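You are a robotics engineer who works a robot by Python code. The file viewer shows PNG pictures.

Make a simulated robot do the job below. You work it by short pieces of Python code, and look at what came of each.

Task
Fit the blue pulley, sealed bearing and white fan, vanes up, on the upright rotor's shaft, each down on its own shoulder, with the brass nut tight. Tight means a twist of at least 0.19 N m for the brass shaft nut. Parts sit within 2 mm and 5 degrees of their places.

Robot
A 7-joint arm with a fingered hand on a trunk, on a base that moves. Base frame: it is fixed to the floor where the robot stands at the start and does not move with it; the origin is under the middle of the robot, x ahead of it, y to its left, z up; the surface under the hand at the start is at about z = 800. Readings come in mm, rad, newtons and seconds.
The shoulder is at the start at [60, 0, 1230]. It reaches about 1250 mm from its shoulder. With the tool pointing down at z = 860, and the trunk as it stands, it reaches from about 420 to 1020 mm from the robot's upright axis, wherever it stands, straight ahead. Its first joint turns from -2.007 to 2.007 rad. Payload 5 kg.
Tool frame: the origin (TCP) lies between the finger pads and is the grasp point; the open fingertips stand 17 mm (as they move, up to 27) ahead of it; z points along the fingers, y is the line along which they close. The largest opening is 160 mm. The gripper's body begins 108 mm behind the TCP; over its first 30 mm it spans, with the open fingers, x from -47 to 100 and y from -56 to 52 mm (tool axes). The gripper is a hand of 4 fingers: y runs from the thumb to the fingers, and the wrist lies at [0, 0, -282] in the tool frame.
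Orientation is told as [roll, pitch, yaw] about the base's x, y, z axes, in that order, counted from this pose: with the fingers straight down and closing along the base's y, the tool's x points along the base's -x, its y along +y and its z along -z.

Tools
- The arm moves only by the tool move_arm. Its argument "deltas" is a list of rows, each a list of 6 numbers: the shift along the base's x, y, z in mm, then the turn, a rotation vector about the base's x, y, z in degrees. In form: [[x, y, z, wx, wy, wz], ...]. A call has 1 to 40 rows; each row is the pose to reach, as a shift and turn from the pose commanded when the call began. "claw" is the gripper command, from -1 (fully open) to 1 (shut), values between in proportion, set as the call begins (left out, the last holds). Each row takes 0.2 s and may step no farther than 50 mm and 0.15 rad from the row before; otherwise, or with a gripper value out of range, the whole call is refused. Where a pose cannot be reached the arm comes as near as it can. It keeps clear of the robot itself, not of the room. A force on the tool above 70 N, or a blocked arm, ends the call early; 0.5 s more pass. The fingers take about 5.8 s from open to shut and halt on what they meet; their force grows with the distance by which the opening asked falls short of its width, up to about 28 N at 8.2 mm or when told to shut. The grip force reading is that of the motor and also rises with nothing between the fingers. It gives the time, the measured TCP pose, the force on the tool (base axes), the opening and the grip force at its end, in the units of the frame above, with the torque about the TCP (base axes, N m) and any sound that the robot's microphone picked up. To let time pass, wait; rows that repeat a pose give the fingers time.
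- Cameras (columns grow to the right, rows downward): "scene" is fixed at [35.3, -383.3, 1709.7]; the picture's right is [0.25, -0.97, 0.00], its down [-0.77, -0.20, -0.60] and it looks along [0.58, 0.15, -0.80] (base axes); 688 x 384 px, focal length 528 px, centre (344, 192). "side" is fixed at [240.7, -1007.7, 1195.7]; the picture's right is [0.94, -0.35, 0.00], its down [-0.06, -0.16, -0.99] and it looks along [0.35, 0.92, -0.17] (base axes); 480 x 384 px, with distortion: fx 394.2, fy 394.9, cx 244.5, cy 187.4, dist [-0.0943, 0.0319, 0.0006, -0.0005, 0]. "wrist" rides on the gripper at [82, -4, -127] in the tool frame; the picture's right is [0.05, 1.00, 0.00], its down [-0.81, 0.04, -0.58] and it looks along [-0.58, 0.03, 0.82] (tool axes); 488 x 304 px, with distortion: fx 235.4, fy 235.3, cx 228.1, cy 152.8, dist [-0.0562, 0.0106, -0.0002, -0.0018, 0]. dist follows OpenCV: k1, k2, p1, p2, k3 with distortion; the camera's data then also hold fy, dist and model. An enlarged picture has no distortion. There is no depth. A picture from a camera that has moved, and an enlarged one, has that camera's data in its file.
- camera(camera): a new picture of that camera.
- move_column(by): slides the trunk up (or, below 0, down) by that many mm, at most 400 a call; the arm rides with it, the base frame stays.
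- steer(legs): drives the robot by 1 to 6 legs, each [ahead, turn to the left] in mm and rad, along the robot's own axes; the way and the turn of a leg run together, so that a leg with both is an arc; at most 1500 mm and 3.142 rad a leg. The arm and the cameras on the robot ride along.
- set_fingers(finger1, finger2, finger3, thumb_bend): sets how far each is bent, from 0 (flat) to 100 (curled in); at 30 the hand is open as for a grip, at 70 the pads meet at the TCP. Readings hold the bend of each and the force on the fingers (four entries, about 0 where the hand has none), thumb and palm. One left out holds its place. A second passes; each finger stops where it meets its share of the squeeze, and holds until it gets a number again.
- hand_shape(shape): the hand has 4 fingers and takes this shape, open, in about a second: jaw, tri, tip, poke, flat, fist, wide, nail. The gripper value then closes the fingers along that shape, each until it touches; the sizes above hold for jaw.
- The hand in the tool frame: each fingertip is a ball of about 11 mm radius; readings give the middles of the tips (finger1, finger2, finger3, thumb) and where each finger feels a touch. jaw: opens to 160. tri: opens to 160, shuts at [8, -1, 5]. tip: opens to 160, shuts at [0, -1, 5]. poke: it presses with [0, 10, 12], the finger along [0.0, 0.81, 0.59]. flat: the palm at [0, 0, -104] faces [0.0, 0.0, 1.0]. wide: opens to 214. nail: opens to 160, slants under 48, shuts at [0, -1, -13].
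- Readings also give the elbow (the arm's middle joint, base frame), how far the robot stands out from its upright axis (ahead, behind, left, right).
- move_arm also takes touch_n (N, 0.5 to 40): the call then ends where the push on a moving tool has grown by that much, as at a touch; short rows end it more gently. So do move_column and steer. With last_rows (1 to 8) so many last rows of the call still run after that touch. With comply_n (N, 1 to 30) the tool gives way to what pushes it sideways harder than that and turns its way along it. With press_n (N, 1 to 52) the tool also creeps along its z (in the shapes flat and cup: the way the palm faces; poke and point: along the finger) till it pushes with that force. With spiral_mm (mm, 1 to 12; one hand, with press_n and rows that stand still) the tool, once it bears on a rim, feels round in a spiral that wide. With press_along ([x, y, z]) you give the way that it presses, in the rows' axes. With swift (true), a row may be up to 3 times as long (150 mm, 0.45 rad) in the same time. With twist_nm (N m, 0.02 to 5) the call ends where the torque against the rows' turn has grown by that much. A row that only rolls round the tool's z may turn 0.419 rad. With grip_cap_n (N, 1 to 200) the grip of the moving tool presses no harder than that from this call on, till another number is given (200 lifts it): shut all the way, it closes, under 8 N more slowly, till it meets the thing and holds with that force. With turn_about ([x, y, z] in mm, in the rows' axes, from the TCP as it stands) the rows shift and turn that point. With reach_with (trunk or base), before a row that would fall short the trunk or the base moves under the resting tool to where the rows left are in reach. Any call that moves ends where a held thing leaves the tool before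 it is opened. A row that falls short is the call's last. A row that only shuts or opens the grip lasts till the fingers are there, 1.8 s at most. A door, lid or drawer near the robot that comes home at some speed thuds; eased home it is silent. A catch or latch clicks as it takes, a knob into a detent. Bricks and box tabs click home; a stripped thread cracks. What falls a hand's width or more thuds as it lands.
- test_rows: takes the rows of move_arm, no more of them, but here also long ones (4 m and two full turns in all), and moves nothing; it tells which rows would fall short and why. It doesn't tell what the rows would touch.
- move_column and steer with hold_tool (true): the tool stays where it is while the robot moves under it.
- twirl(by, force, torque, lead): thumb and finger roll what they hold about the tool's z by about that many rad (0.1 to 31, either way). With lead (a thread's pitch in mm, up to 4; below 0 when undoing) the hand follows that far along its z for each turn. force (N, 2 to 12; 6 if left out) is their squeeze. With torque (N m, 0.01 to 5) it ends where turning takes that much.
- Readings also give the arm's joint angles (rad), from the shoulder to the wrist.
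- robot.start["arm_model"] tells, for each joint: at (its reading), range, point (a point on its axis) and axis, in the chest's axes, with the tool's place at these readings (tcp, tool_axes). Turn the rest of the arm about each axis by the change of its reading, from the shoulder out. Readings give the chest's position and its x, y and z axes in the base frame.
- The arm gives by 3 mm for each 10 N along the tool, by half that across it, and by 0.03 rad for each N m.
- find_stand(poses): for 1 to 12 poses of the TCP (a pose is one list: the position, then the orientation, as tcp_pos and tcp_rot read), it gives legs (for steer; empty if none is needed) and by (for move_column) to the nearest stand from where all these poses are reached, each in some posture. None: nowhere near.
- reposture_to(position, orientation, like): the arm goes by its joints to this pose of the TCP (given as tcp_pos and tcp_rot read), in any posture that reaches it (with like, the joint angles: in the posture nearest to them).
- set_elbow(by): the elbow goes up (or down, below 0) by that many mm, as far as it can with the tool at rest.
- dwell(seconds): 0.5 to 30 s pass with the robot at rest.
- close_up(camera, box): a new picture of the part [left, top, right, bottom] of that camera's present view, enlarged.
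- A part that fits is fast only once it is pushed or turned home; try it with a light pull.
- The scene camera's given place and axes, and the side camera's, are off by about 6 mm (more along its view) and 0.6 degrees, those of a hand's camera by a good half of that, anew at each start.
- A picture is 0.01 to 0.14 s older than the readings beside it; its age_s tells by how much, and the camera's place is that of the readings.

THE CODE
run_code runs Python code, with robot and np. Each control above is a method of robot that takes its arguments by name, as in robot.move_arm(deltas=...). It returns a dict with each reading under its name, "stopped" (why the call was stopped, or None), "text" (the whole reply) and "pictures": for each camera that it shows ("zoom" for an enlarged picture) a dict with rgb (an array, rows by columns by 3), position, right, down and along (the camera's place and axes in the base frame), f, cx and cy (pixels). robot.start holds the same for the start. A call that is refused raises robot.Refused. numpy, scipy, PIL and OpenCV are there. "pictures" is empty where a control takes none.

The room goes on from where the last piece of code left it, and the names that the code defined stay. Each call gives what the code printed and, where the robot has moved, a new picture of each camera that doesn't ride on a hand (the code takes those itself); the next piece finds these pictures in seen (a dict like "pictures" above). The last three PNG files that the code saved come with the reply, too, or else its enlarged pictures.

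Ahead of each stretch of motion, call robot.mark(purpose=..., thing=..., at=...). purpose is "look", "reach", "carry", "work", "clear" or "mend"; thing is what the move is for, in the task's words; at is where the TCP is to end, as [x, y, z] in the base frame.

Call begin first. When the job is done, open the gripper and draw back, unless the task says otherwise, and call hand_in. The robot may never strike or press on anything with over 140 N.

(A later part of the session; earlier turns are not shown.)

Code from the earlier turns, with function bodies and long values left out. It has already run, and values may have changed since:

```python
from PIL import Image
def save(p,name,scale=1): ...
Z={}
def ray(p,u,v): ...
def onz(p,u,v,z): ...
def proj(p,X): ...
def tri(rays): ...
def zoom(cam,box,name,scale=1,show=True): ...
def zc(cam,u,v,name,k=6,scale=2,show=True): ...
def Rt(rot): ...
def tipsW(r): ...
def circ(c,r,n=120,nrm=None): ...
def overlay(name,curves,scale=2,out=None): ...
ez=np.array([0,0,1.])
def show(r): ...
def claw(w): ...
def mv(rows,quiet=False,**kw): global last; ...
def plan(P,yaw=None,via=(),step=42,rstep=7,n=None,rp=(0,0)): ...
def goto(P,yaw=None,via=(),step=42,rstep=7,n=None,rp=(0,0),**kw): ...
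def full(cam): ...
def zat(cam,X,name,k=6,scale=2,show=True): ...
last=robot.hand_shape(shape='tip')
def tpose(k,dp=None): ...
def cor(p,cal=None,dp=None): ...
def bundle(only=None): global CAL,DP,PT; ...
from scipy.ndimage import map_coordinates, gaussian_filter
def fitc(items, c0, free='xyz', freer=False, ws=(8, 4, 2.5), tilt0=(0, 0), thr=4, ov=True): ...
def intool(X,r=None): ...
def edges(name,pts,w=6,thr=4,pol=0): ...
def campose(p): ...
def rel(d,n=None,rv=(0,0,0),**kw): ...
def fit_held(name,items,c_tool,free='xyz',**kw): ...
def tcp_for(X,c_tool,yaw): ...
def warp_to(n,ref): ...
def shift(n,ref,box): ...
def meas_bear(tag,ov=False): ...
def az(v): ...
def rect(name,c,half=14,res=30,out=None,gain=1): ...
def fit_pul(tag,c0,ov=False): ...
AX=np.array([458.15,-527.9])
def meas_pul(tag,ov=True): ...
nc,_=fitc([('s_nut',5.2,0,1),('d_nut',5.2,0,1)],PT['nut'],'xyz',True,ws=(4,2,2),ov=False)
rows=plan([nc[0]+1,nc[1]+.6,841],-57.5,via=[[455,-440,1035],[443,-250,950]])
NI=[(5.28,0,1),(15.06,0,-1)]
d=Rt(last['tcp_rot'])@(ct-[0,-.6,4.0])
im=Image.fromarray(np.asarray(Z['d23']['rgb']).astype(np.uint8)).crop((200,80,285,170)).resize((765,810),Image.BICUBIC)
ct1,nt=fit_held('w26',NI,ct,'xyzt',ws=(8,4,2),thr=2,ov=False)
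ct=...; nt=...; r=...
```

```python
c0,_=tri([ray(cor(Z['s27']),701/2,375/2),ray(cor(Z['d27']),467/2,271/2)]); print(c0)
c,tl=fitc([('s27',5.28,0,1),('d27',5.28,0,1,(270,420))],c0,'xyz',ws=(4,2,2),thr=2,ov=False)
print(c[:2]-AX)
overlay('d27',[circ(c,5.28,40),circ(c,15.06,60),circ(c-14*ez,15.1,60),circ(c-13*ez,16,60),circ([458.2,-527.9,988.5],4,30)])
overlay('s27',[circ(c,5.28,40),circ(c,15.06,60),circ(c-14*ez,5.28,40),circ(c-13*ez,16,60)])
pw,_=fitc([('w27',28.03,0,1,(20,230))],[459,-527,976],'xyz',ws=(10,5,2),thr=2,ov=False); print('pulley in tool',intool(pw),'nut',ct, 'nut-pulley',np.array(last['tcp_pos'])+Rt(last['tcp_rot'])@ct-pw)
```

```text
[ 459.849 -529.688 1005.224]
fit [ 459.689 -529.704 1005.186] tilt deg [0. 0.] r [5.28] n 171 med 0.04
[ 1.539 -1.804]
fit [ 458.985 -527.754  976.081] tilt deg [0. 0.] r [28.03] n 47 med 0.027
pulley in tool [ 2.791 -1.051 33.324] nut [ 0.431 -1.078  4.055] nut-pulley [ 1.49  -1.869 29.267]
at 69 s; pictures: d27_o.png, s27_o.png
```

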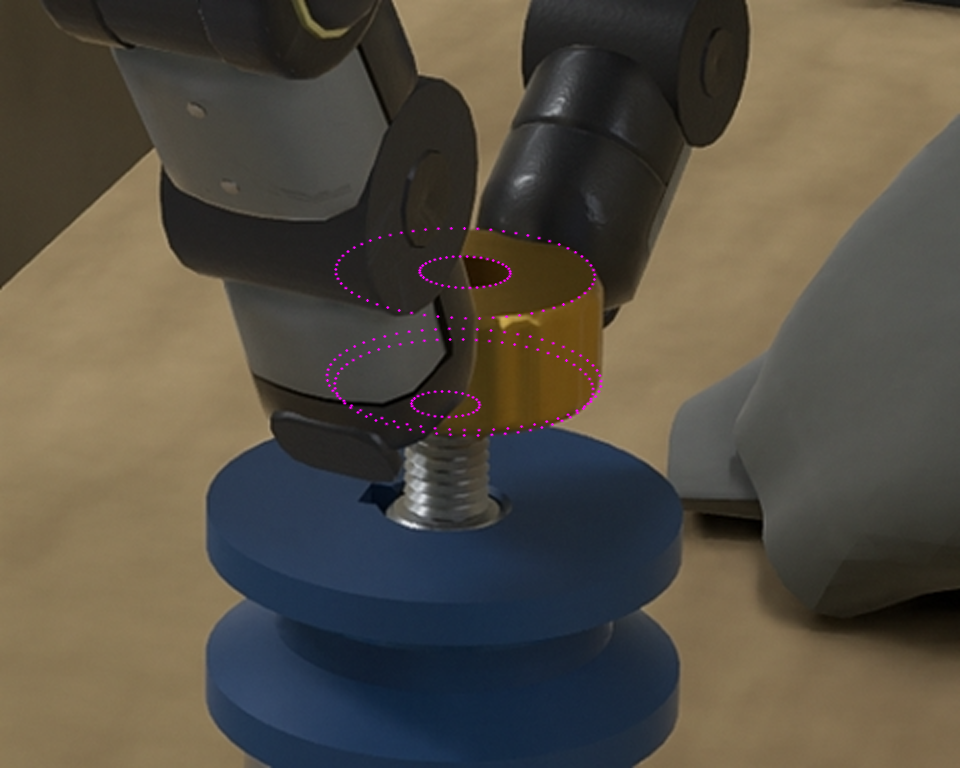

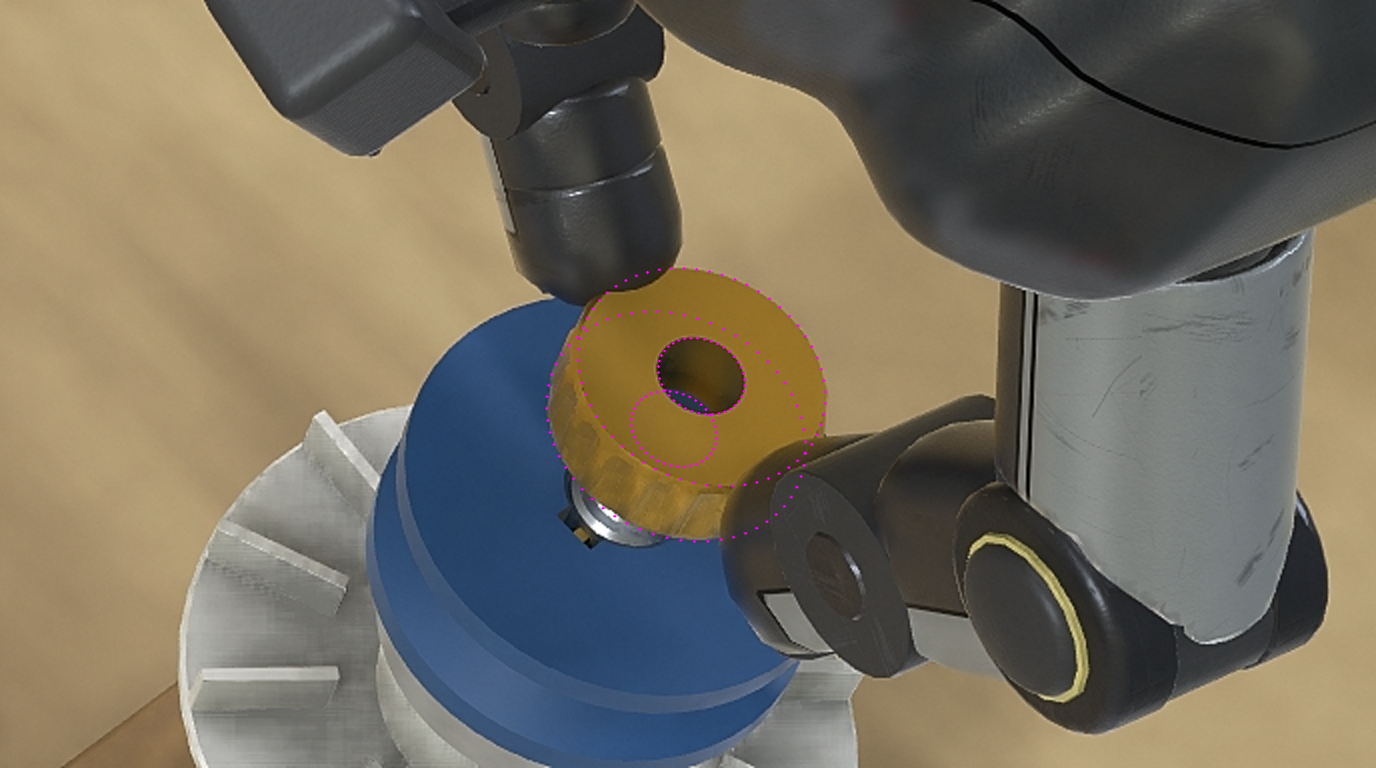

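```python
def meas_nut(tag,z=None,show_=False):
    C=np.array([AX[0],AX[1],last['tcp_pos'][2]])
    zat('wrist',C-10*ez,'w'+tag,k=2.6,show=show_)
    zat('side',C-18*ez,'d'+tag,k=6,show=show_)
    zat('scene',C-10*ez,'s'+tag,k=6,show=show_)
    ctn,_=fit_held('w'+tag,NI,ct,'xyz',ws=(10,4,2),thr=2,ov=False)
    cw=np.array(last['tcp_pos'])+Rt(last['tcp_rot'])@ctn
    a0=180+np.degrees(last['tcp_rot'][2])
    pw,_=fitc([('w'+tag,28.03,0,1,(a0-100,a0+100))],[cw[0],cw[1],976],'xyz',ws=(6,3,2),thr=2,ov=False)
    print('  wrist: nut-pulley',cw-pw,'pulley in tool',intool(pw))
    return ctn,cw-pw
r=mv([[-1.6,2.0,-1,0,0,0],[-1.6,2.0,-2,0,0,0]],quiet=True); show(r)
ct,e=meas_nut('28')
c,tl=fitc([('s28',5.28,0,1),('d28',5.28,0,1,(270,420))],[AX[0],AX[1],1003.2],'xyz',ws=(6,3,2),thr=2,ov=False); e2=c[:2]-AX; print(e2)
if np.linalg.norm(e2)<1.5:
    r=mv([[-e2[0],-e2[1],-z,0,0,0] for z in np.arange(.5,8.1,.75)],touch_n=2.5)
    ct,e=meas_nut('29',show_=True)
    c,tl=fitc([('s29',5.28,0,1),('d29',5.28,0,1,(270,420))],[AX[0],AX[1],976+e[2]],'xyz',ws=(6,3,2),thr=2,ov=False); print(c[:2]-AX)
```

```text
{'t': 69.6, 'stopped': None, 'tcp_pos': [459.6, -524.0, 1006.4], 'tcp_rot': [-0.002, -0.001, -0.911], 'ft_force': [-0.2, -0.5, -0.6], 'ft_torque': [0.01, -0.02, -0.01], 'width': 27.7, 'grasp_force': 9.8, 'fingertips': [[29.7, 98.4, 3.8], [-0.1, 21.8, 5.6], [-30.5, 106.8, -1.0], [-0.1, -26.9, 4.5]], 'finger forces': [0.0, 8.5, 0.1, 0.0, 8.5, 0.0]}
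fit [ 458.168 -523.983 1003.189] tilt deg [0. 0.] r [5.28, 15.06] n 166 med 0.04
  in tool [ 0.894 -1.114  3.212] up-axis in tool (deg) [-0.057 -0.115]
fit [ 458.343 -525.621  975.094] tilt deg [0. 0.] r [28.03] n 63 med 0.023
  wrist: nut-pulley [-0.175  1.639 28.096] pulley in tool [-0.48  -1.924 31.311]
fit [ 458.469 -526.49  1003.109] tilt deg [0. 0.] r [5.28] n 171 med 0.044
[0.319 1.41 ]
t: 72.1
tcp_pos: [459.1, -526.8, 1001.3]
tcp_rot: [-0.002, -0.001, -0.911]
ft_force: [1.4, -0.9, -0.7]
ft_torque: [0.0, -0.02, 0.0]
width: 27.7
grasp_force: 9.4
shape: tip
bend: [24.0, 64.0, 16.0, 62.0]
finger forces: [0.0, 8.6, 0.1, 0.0, 8.2, 0.1]
fingertips: [[29.7, 98.4, 3.8], [-0.1, 21.8, 5.6], [-30.5, 106.8, -1.0], [-0.1, -26.9, 4.5]]
touch: [-, [-1.1, 14.2, 5.8], -, [1.1, -16.7, 4.9]]
joint angles: [0.838, 0.637, -0.11, 1.806, 0.098, 0.703, -1.662]
elbow: [278.0, -251.1, 1606.3]
joints allow a turn about the tool's z of: [5.411, -2.269]
trunk travel left (down, up): [-585.0, 405.0]
robot x, y, heading: [-0.2, 1.1, -0.002]
stands out: [581.0, 310.0, 350.0, 595.0]
chest position: [-0.1, 0.0, 1229.3]
chest axes: [[1.0, 0.0, -0.0002], [0.0, 1.0, 0.0002], [0.0002, -0.0002, 1.0]]
stopped in row 10: the force on the tool changed by as much as was asked; the commanded pose now lies on the row's line, as far along as the tool got
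fit [ 457.811 -526.926  997.73 ] tilt deg [0. 0.] r [5.28, 15.06] n 147 med 0.044
  in tool [ 0.694 -1.088  3.571] up-axis in tool (deg) [-0.057 -0.115]
fit [ 457.907 -527.012  976.459] tilt deg [0. 0.] r [28.03] n 58 med 0.021
  wrist: nut-pulley [-0.096  0.087 21.271] pulley in tool [ 0.588 -1.023 24.842]
fit [ 458.413 -528.052  996.354] tilt deg [0. 0.] r [5.28] n 134 med 0.039
[ 0.263 -0.152]
at 72 s; pictures: scene, side, w29.png, d29.png, s29.png
```

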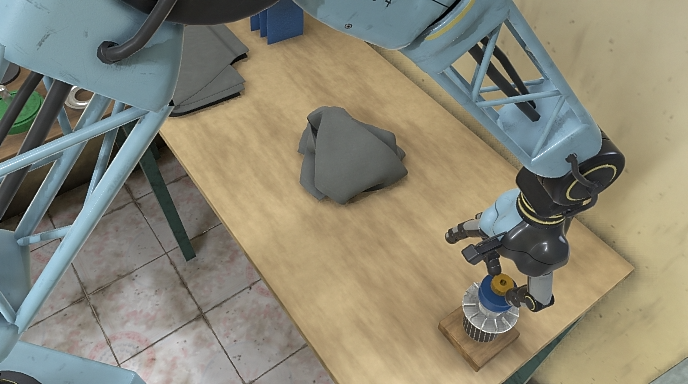

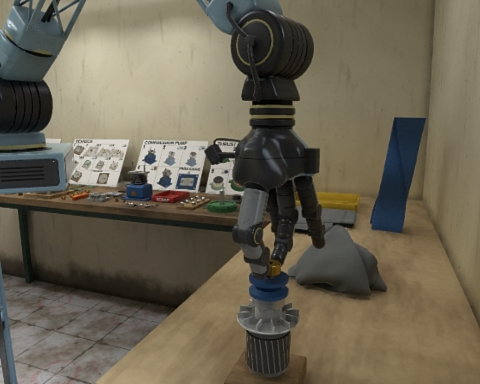

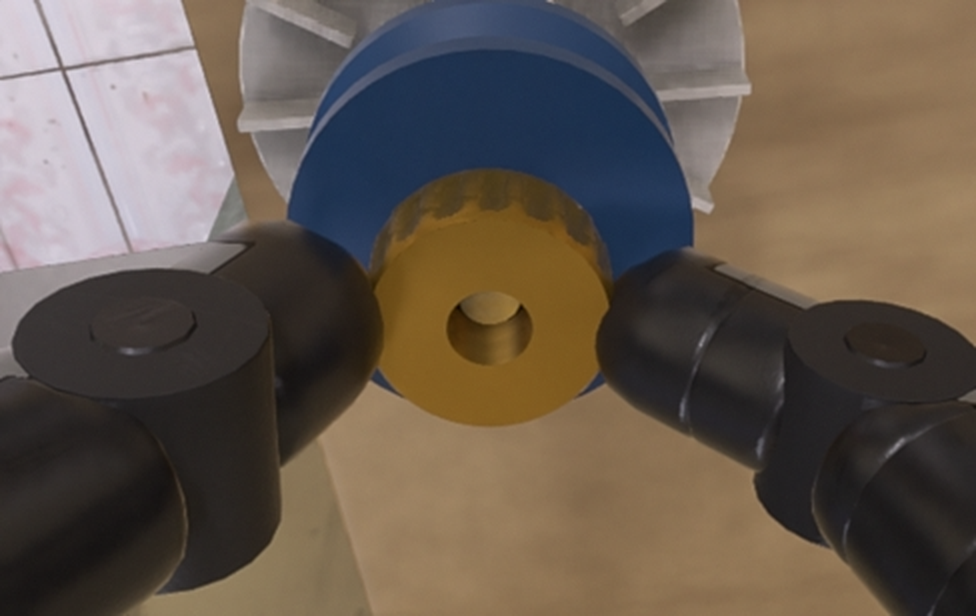

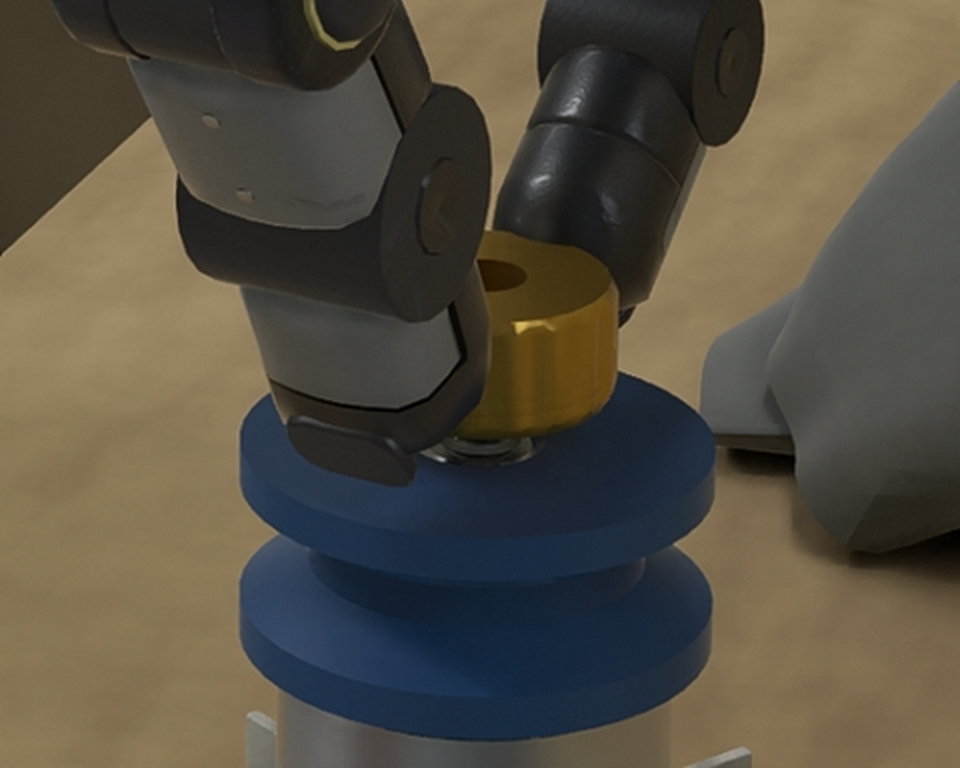

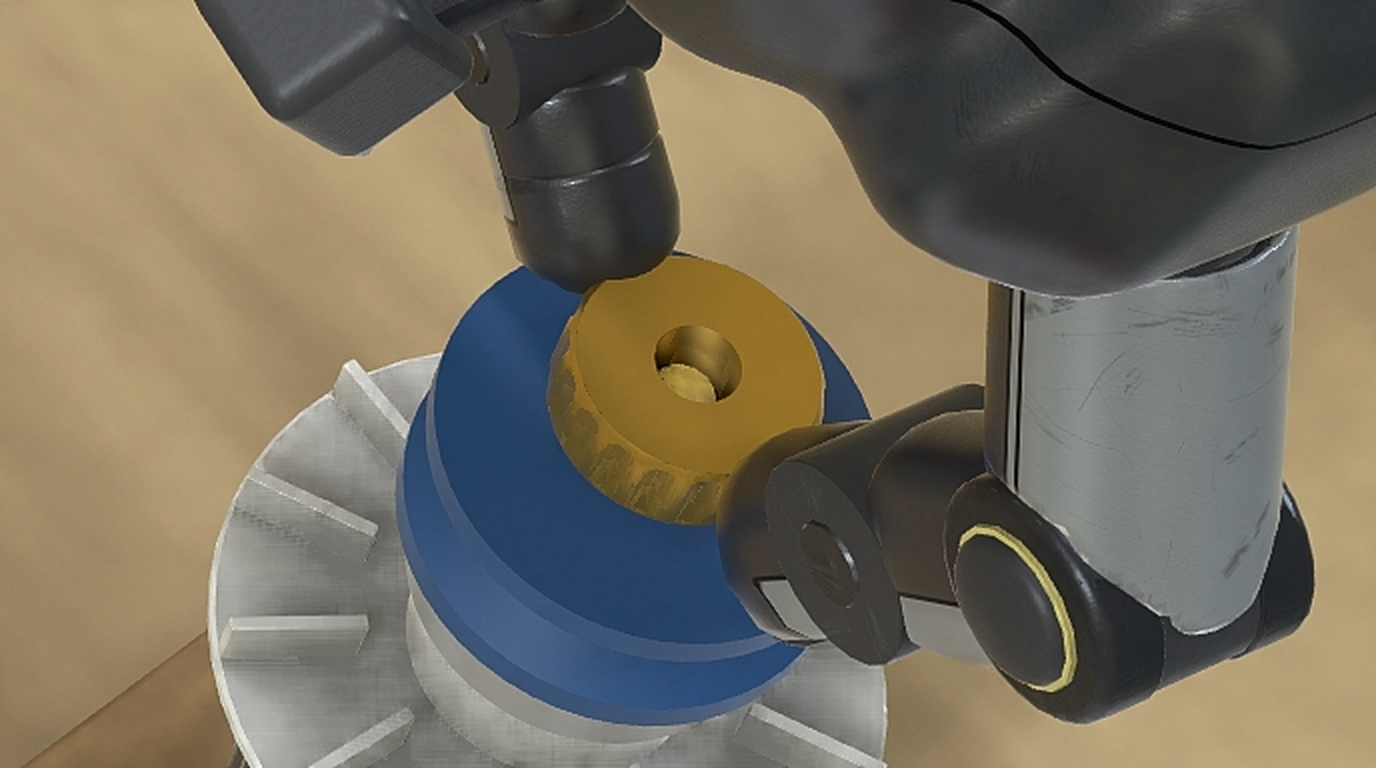

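```python
robot.mark(purpose='work',thing='brass nut',at=[459.1,-526.8,995])
def nut_z(tag,z0):
    c,tl=fitc([('s'+tag,5.28,0,1)],[458.35,-528.0,z0],'z',ws=(8,4,2),thr=2,ov=False); return c[2]
print(nut_z('29',996.4))
ax=Rt(last['tcp_rot'])@np.array([0.4,-1.05,10])
r=mv([[0,0,0,0,0,-8*i] for i in range(1,12)],press_n=3,twist_nm=0.15,turn_about=[float(a) for a in ax])
ct,e=meas_nut('30',show_=True)
```

```text
fit [ 458.35  -528.     996.519] tilt deg [0. 0.] r [5.28] n 83 med 0.065
996.5187492855473
t: 74.7
tcp_pos: [458.3, -528.3, 1000.3]
tcp_rot: [0.0, 0.004, -2.448]
ft_force: [-0.3, -0.1, 2.2]
ft_torque: [0.03, 0.0, 0.01]
width: 28.1
grasp_force: 10.3
shape: tip
bend: [24.0, 64.0, 16.0, 62.0]
finger forces: [0.1, 9.4, 0.1, 0.1, 9.4, 0.1]
fingertips: [[29.7, 98.4, 3.8], [-0.1, 21.8, 5.6], [-30.5, 106.8, -1.0], [-0.1, -26.9, 4.5]]
touch: [-, [-0.4, 14.5, 5.7], -, [0.6, -16.7, 3.2]]
joint angles: [0.578, 0.689, -0.468, 1.805, 0.436, 0.752, -0.4]
elbow: [339.7, -204.5, 1588.2]
joints allow a turn about the tool's z of: [3.84, -3.84]
trunk travel left (down, up): [-585.0, 405.0]
robot x, y, heading: [-0.2, 1.1, -0.002]
stands out: [561.0, 310.0, 350.0, 647.0]
chest position: [-0.3, 0.2, 1229.3]
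chest axes: [[1.0, 0.0, 0.0], [0.0, 1.0, 0.0001], [0.0, -0.0001, 1.0]]
fit [ 461.028 -524.586 1003.198] tilt deg [0. 0.] r [5.28, 15.06] n 155 med 0.161
  in tool [ 4.483 -1.112 -2.88 ] up-axis in tool (deg) [0.229 0.   ]
fit [ 457.941 -526.843  958.581] tilt deg [0. 0.] r [28.03] n 54 med 0.04
  wrist: nut-pulley [ 3.087  2.257 44.617] pulley in tool [ 0.488 -1.35  41.722]
at 75 s; pictures: scene, side, w30.png, d30.png, s30.png
```

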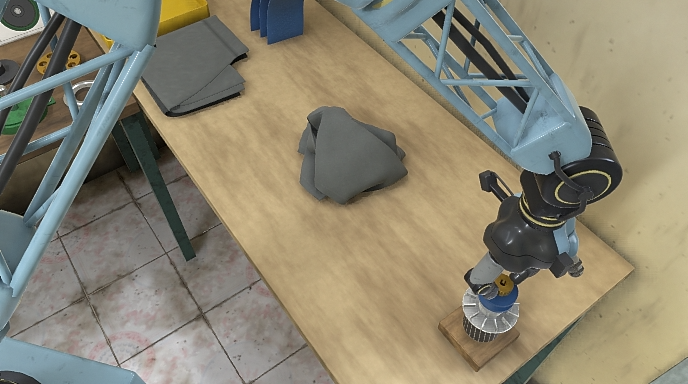

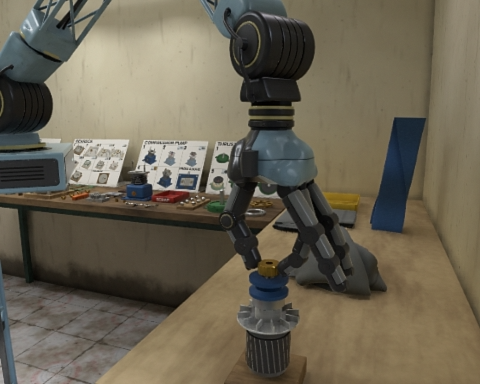

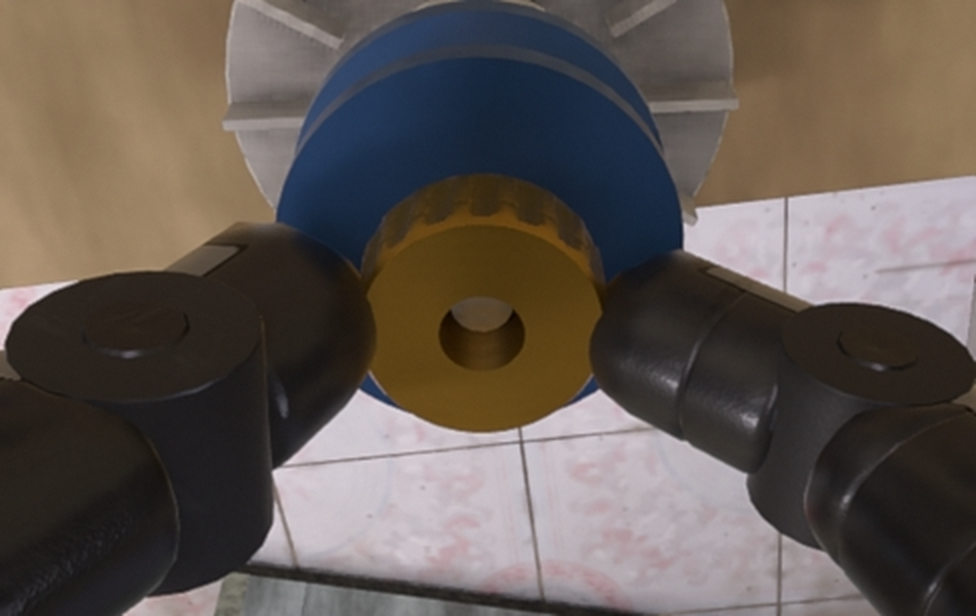

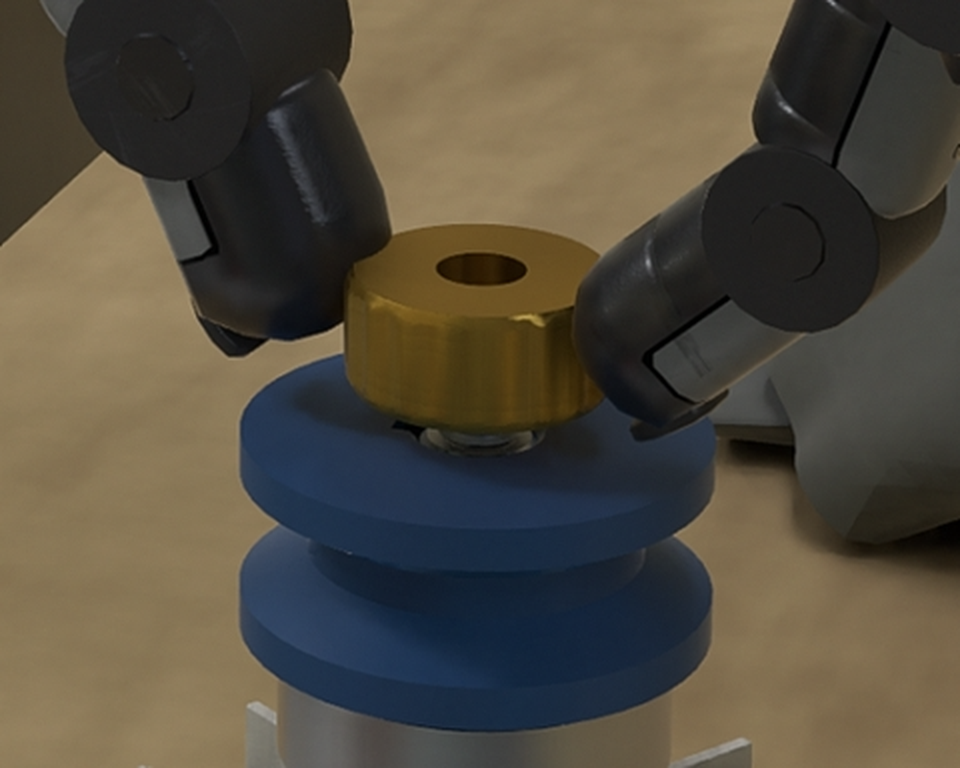

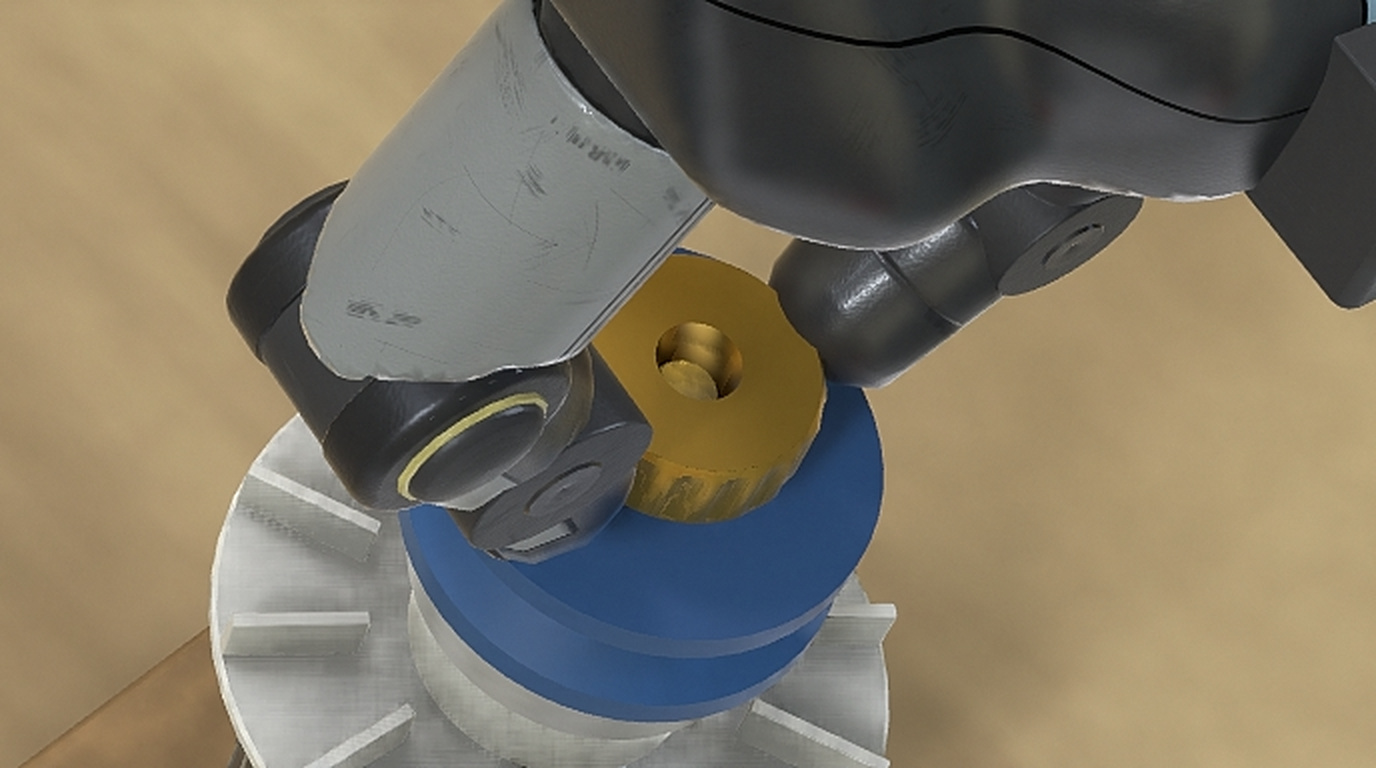

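```python
for tag,rng in (('29',(270,420)),('30',(270,420)),('30',(0,359))):
    c,tl=fitc([('s'+tag,5.28,0,0),('d'+tag,5.28,0,1,rng)],[458.3,-528,996.2],'xyz',ws=(4,2,2),thr=2,ov=False)
    c,tl=fitc([('d'+tag,5.28,0,1,rng)],[458.3,-528,996.2],'z',ws=(4,2,2),thr=2,ov=False)
ct,_=fit_held('w30',[(5.28,0,1,(130,310))],[.4,-1.1,3.7],'xy',ws=(6,3,2),thr=2,ov=False)
print(shift('s30','s29',(110,260,190,380)))
```

```text
fit [ 458.407 -528.055  996.356] tilt deg [0. 0.] r [5.28] n 171 med 0.043
fit [ 458.3   -528.     996.369] tilt deg [0. 0.] r [5.28] n 51 med 0.085
fit [ 458.432 -527.95   995.969] tilt deg [0. 0.] r [5.28] n 170 med 0.064
fit [ 458.3   -528.     996.028] tilt deg [0. 0.] r [5.28] n 51 med 0.075
fit [ 458.365 -527.99   995.992] tilt deg [0. 0.] r [5.28] n 239 med 0.062
fit [ 458.3   -528.     996.009] tilt deg [0. 0.] r [5.28] n 120 med 0.05
fit [ 457.799 -527.498  996.602] tilt deg [0. 0.] r [5.28] n 60 med 0.028
  in tool [ 0.113 -0.937  3.699] up-axis in tool (deg) [0.229 0.   ]
((-0.06319168769127259, 0.11167331795330426), 0.6901583663622538)
at 75 s; pictures: none, as the robot has not moved
```

```python
def look_nut(tag,z0,show_=True):
    C=np.array([AX[0],AX[1],992.])
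    zat('wrist',C,'w'+tag,k=2.6,show=show_)
    zat('side',C-10*ez,'d'+tag,k=6,show=show_)
    zat('scene',C,'s'+tag,k=6,show=show_)
    # coarse search of the bore's height in the side picture, then a fine fit
    p=cor(Z['d'+tag]); g=np.asarray(p['rgb']).astype(float).mean(2); best=[]
    for z in np.arange(988.5,997,.25):
        a=proj(p,circ([458.3,-528,z],4.3,40))-.5; b=proj(p,circ([458.3,-528,z],6.5,40))-.5
        best.append((map_coordinates(g,b.T[::-1],order=1).mean()-map_coordinates(g,a.T[::-1],order=1).mean(),z))
    c,_=fitc([('d'+tag,5.28,0,1)],[458.3,-528,max(best)[1]],'z',ws=(3,2,2),thr=2,ov=False)
    return c[2]
last=robot.twirl(by=12.5,force=6,torque=0.25,lead=1.3); print(last['text'])
z=look_nut('31',993)
```

```text
t: 111.8
tcp_pos: [458.6, -527.2, 996.5]
tcp_rot: [-0.002, -0.002, 0.746]
ft_force: [-0.3, 0.2, 0.2]
mean force: [-0.36, 0.14, -0.54]
ft_torque: [0.04, -0.01, 0.01]
width: 36.1
grasp_force: 0.0
shape: tip
bend: [6.0, 60.0, 3.0, 61.0]
finger forces: [0.0, 0.1, 0.0, 0.1, 0.1, 0.0]
fingertips: [[29.8, 119.7, -11.2], [0.3, 29.3, 6.6], [-30.1, 123.1, -12.9], [0.4, -31.5, 4.4]]
joint angles: [0.281, 0.86, -0.908, 1.812, 0.859, 0.913, 2.377]
elbow: [432.6, -143.7, 1537.7]
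trunk travel left (down, up): [-585.0, 405.0]
robot x, y, heading: [-0.2, 1.1, -0.002]
stands out: [537.0, 310.0, 350.0, 610.0]
chest position: [-0.1, 0.1, 1232.0]
chest axes: [[1.0, 0.0, -0.0001], [0.0, 1.0, 0.0001], [0.0001, -0.0001, 1.0]]
fingers rolled: 12.497
strokes: 5
fit [ 458.3   -528.     993.005] tilt deg [0. 0.] r [5.28] n 120 med 0.058
at 112 s; pictures: scene, side, w31.png, d31.png, s31.png
```

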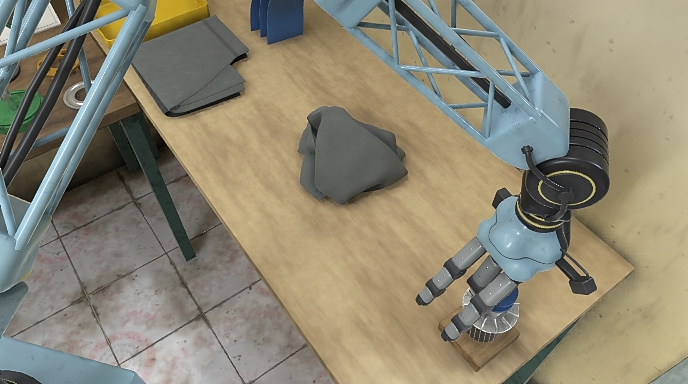

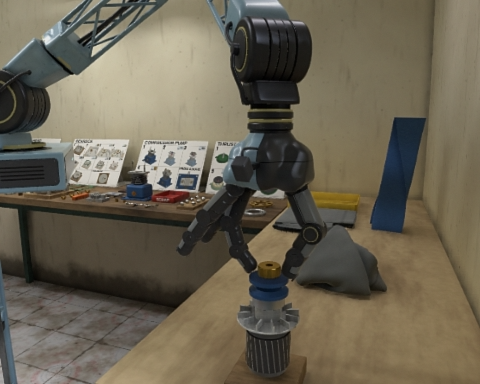

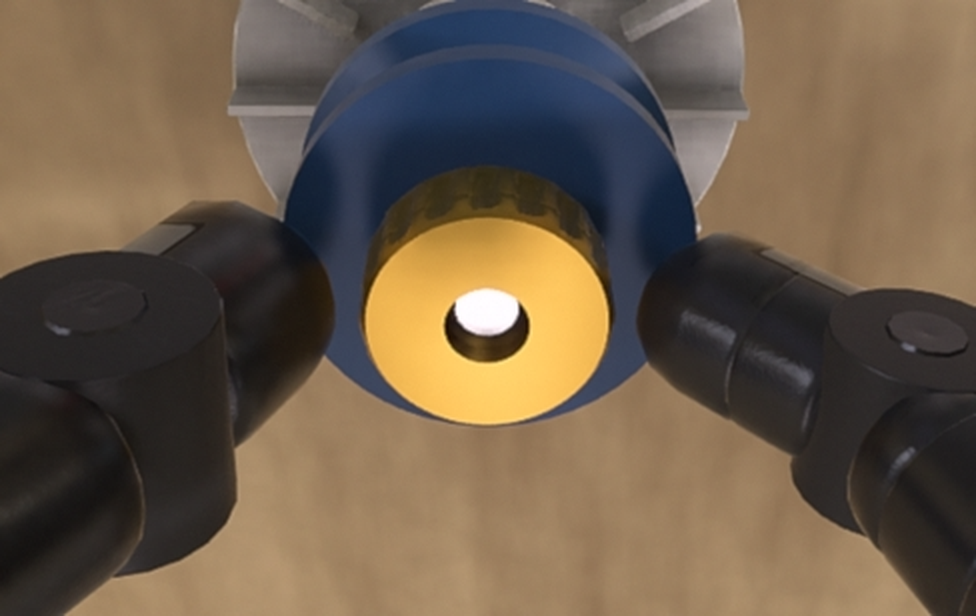

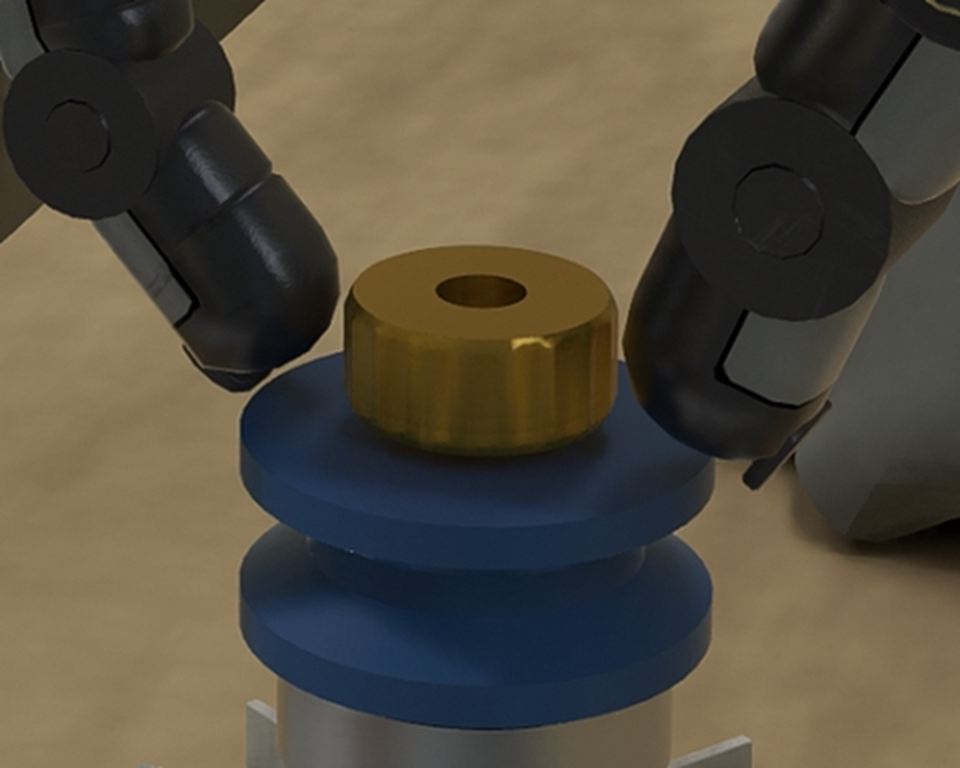

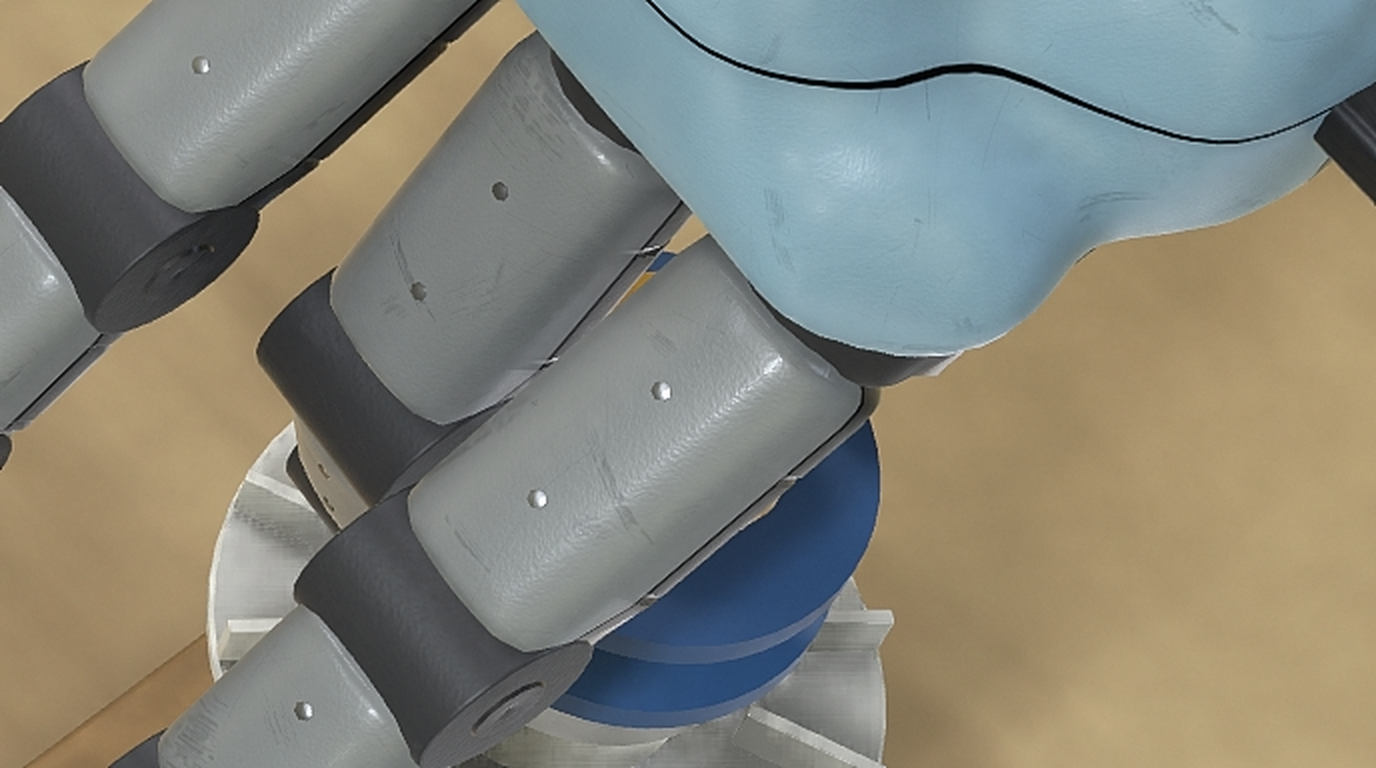

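```python
ct,_=fit_held('w31',[(15.06,0,-1),(5.28,0,1,(-50,130))],[.1,-.2,3.7],'xyz',ws=(8,4,2),thr=2,ov=False)
robot.mark(purpose='work',thing='brass nut',at=[458.6,-527.2,995])
last=robot.twirl(by=9.2,force=6,torque=0.2,lead=1.1); print(last['text'])
z=look_nut('32',991)
```

```text
fit [ 459.051 -526.778  993.785] tilt deg [0. 0.] r [5.28, 15.06] n 180 med 0.02
  in tool [-0.612  0.009  2.716] up-axis in tool (deg) [-0.115 -0.115]
t: 148.0
tcp_pos: [459.0, -528.1, 994.6]
tcp_rot: [0.008, 0.006, -2.922]
ft_force: [-0.7, -0.1, 0.6]
mean force: [0.07, -0.11, 0.32]
ft_torque: [-0.08, -0.04, 0.01]
width: 30.9
grasp_force: 5.9
shape: tip
bend: [27.0, 61.0, 27.0, 63.0]
finger forces: [0.1, 4.9, 0.0, 0.0, 5.0, 0.1]
fingertips: [[30.0, 95.3, 5.4], [0.3, 27.8, 6.7], [-30.2, 94.8, 4.2], [-0.1, -27.0, 3.7]]
touch: [-, [4.4, 26.8, 19.6], -, [0.8, -15.4, 4.4]]
joint angles: [0.716, 0.66, -0.276, 1.815, 0.267, 0.696, 0.209]
elbow: [307.9, -230.0, 1598.2]
trunk travel left (down, up): [-586.0, 404.0]
robot x, y, heading: [-0.2, 1.1, -0.002]
stands out: [563.0, 310.0, 350.0, 641.0]
chest position: [-0.1, 0.1, 1232.0]
chest axes: [[1.0, 0.0, -0.0001], [0.0, 1.0, 0.0001], [0.0001, -0.0001, 1.0]]
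fingers rolled: 6.807
strokes: 3
stopped: the grip shut on nothing
fit [ 458.3   -528.     991.394] tilt deg [0. 0.] r [5.28] n 120 med 0.061
at 149 s; pictures: scene, side, w32.png, d32.png, s32.png
```

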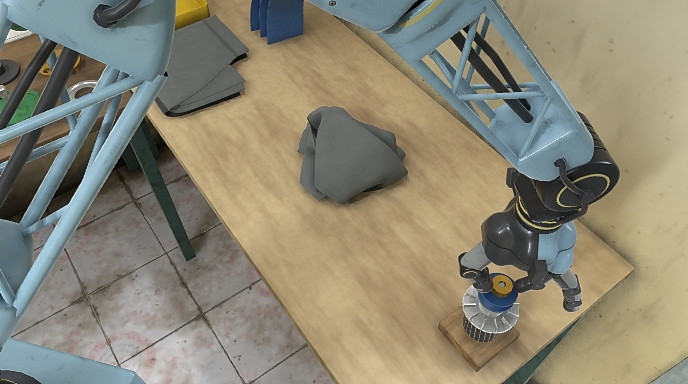

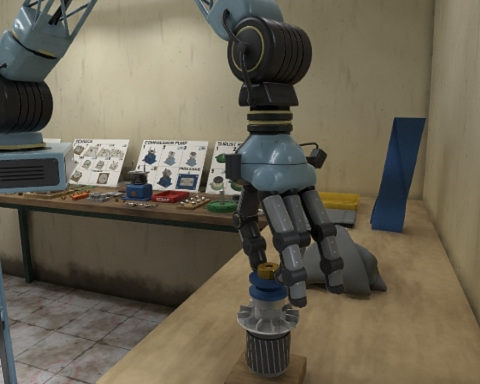

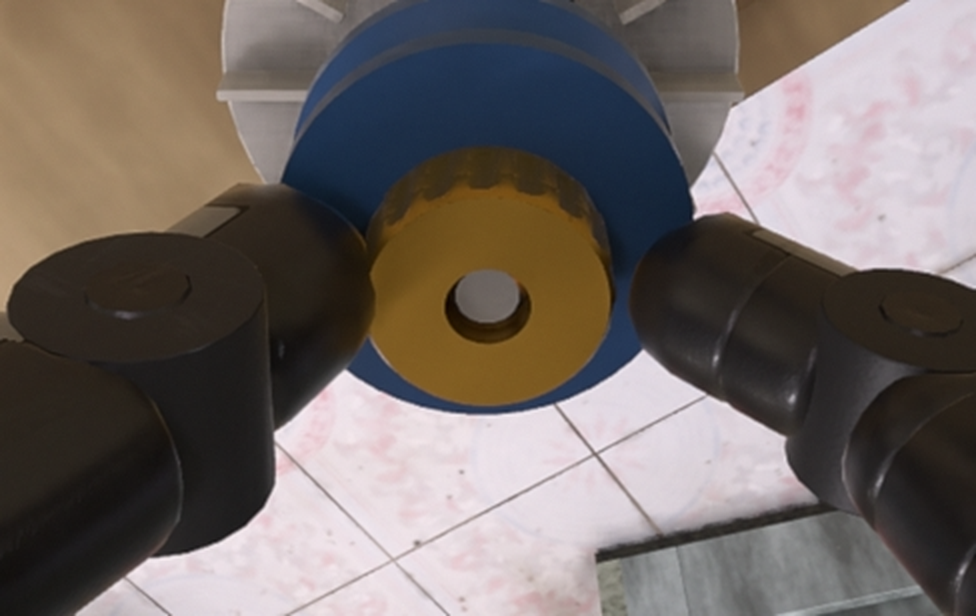

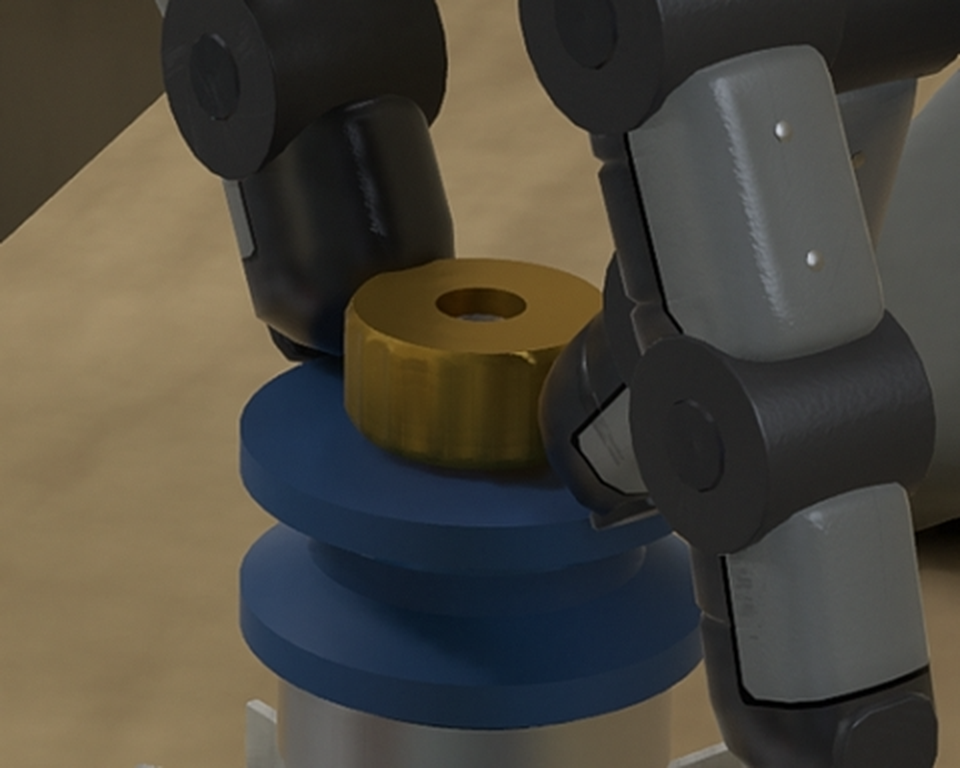

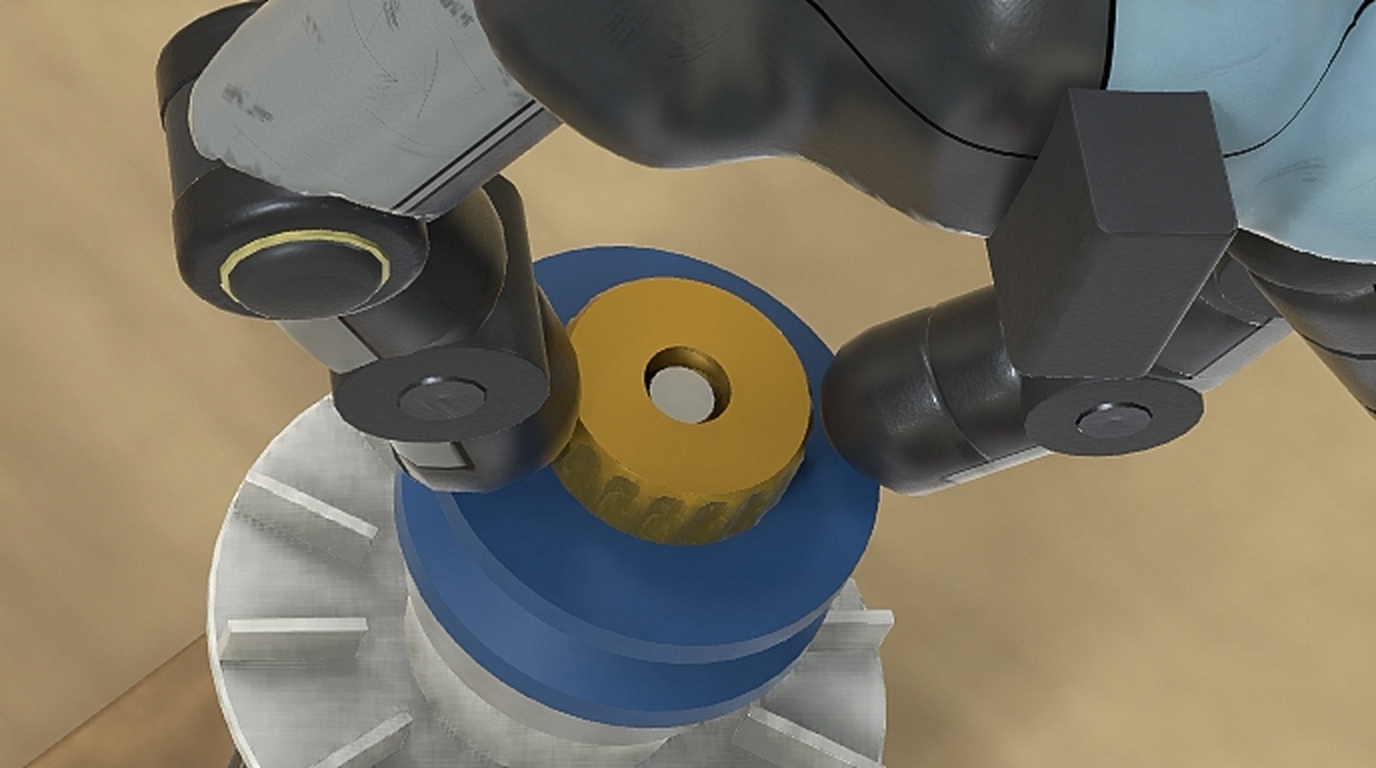

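```python
ct,_=fit_held('w32',[(15.06,0,-1,(110,270)),(5.28,0,1,(110,290))],[.1,-.2,3.2],'xyz',ws=(8,4,2),thr=2,ov=False)
a0=180+np.degrees(last['tcp_rot'][2])
cw=np.array(last['tcp_pos'])+Rt(last['tcp_rot'])@ct
pw,_=fitc([('w32',28.03,0,1,(a0-85,a0+85)),('w32',28.03,0,1,(a0+135,a0+225))],cw-15.4*ez,'xyz',ws=(4,3,2),thr=2); print(intool(pw))
for a in (200,220,240):
    print(a,robot.test_rows(deltas=[[0,0,1,0,0,a/2],[0,0,1,0,0,a*.75],[0,0,1,0,0,a]])['text'])
print(robot.test_rows(deltas=[[0,0,1,0,0,-90],[0,0,1,0,0,-170]])['text'])
print(shift('s32','s29',(110,260,190,380)))
```

```text
fit [ 458.852 -527.891  992.772] tilt deg [0. 0.] r [5.28, 15.06] n 114 med 0.02
  in tool [-0.11  -0.25   1.825] up-axis in tool (deg) [0.344 0.458]
fit [ 458.327 -527.647  976.577] tilt deg [0. 0.] r [28.03] n 81 med 0.033
[-0.666 -0.733 18.014]
200 every row is in reach
fingertips at the last pose, as now bent (base frame): [[382.0, -463.0, 991.0], [443.0, -503.0, 989.0], [433.0, -431.0, 992.0], [472.0, -549.0, 991.0]]
220 every row is in reach
fingertips at the last pose, as now bent (base frame): [[365.0, -493.0, 991.0], [436.0, -510.0, 989.0], [401.0, -445.0, 992.0], [479.0, -543.0, 991.0]]
240 every row is in reach
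fingertips at the last pose, as now bent (base frame): [[359.0, -527.0, 991.0], [432.0, -519.0, 989.0], [377.0, -470.0, 992.0], [483.0, -535.0, 991.0]]
every row is in reach
fingertips at the last pose, as now bent (base frame): [[394.0, -451.0, 991.0], [448.0, -501.0, 989.0], [450.0, -428.0, 992.0], [468.0, -551.0, 991.0]]
((0.1264793881491144, -0.4223442183131709), 0.5952551579475402)
at 151 s; pictures: scene, side, w32_o.png
```

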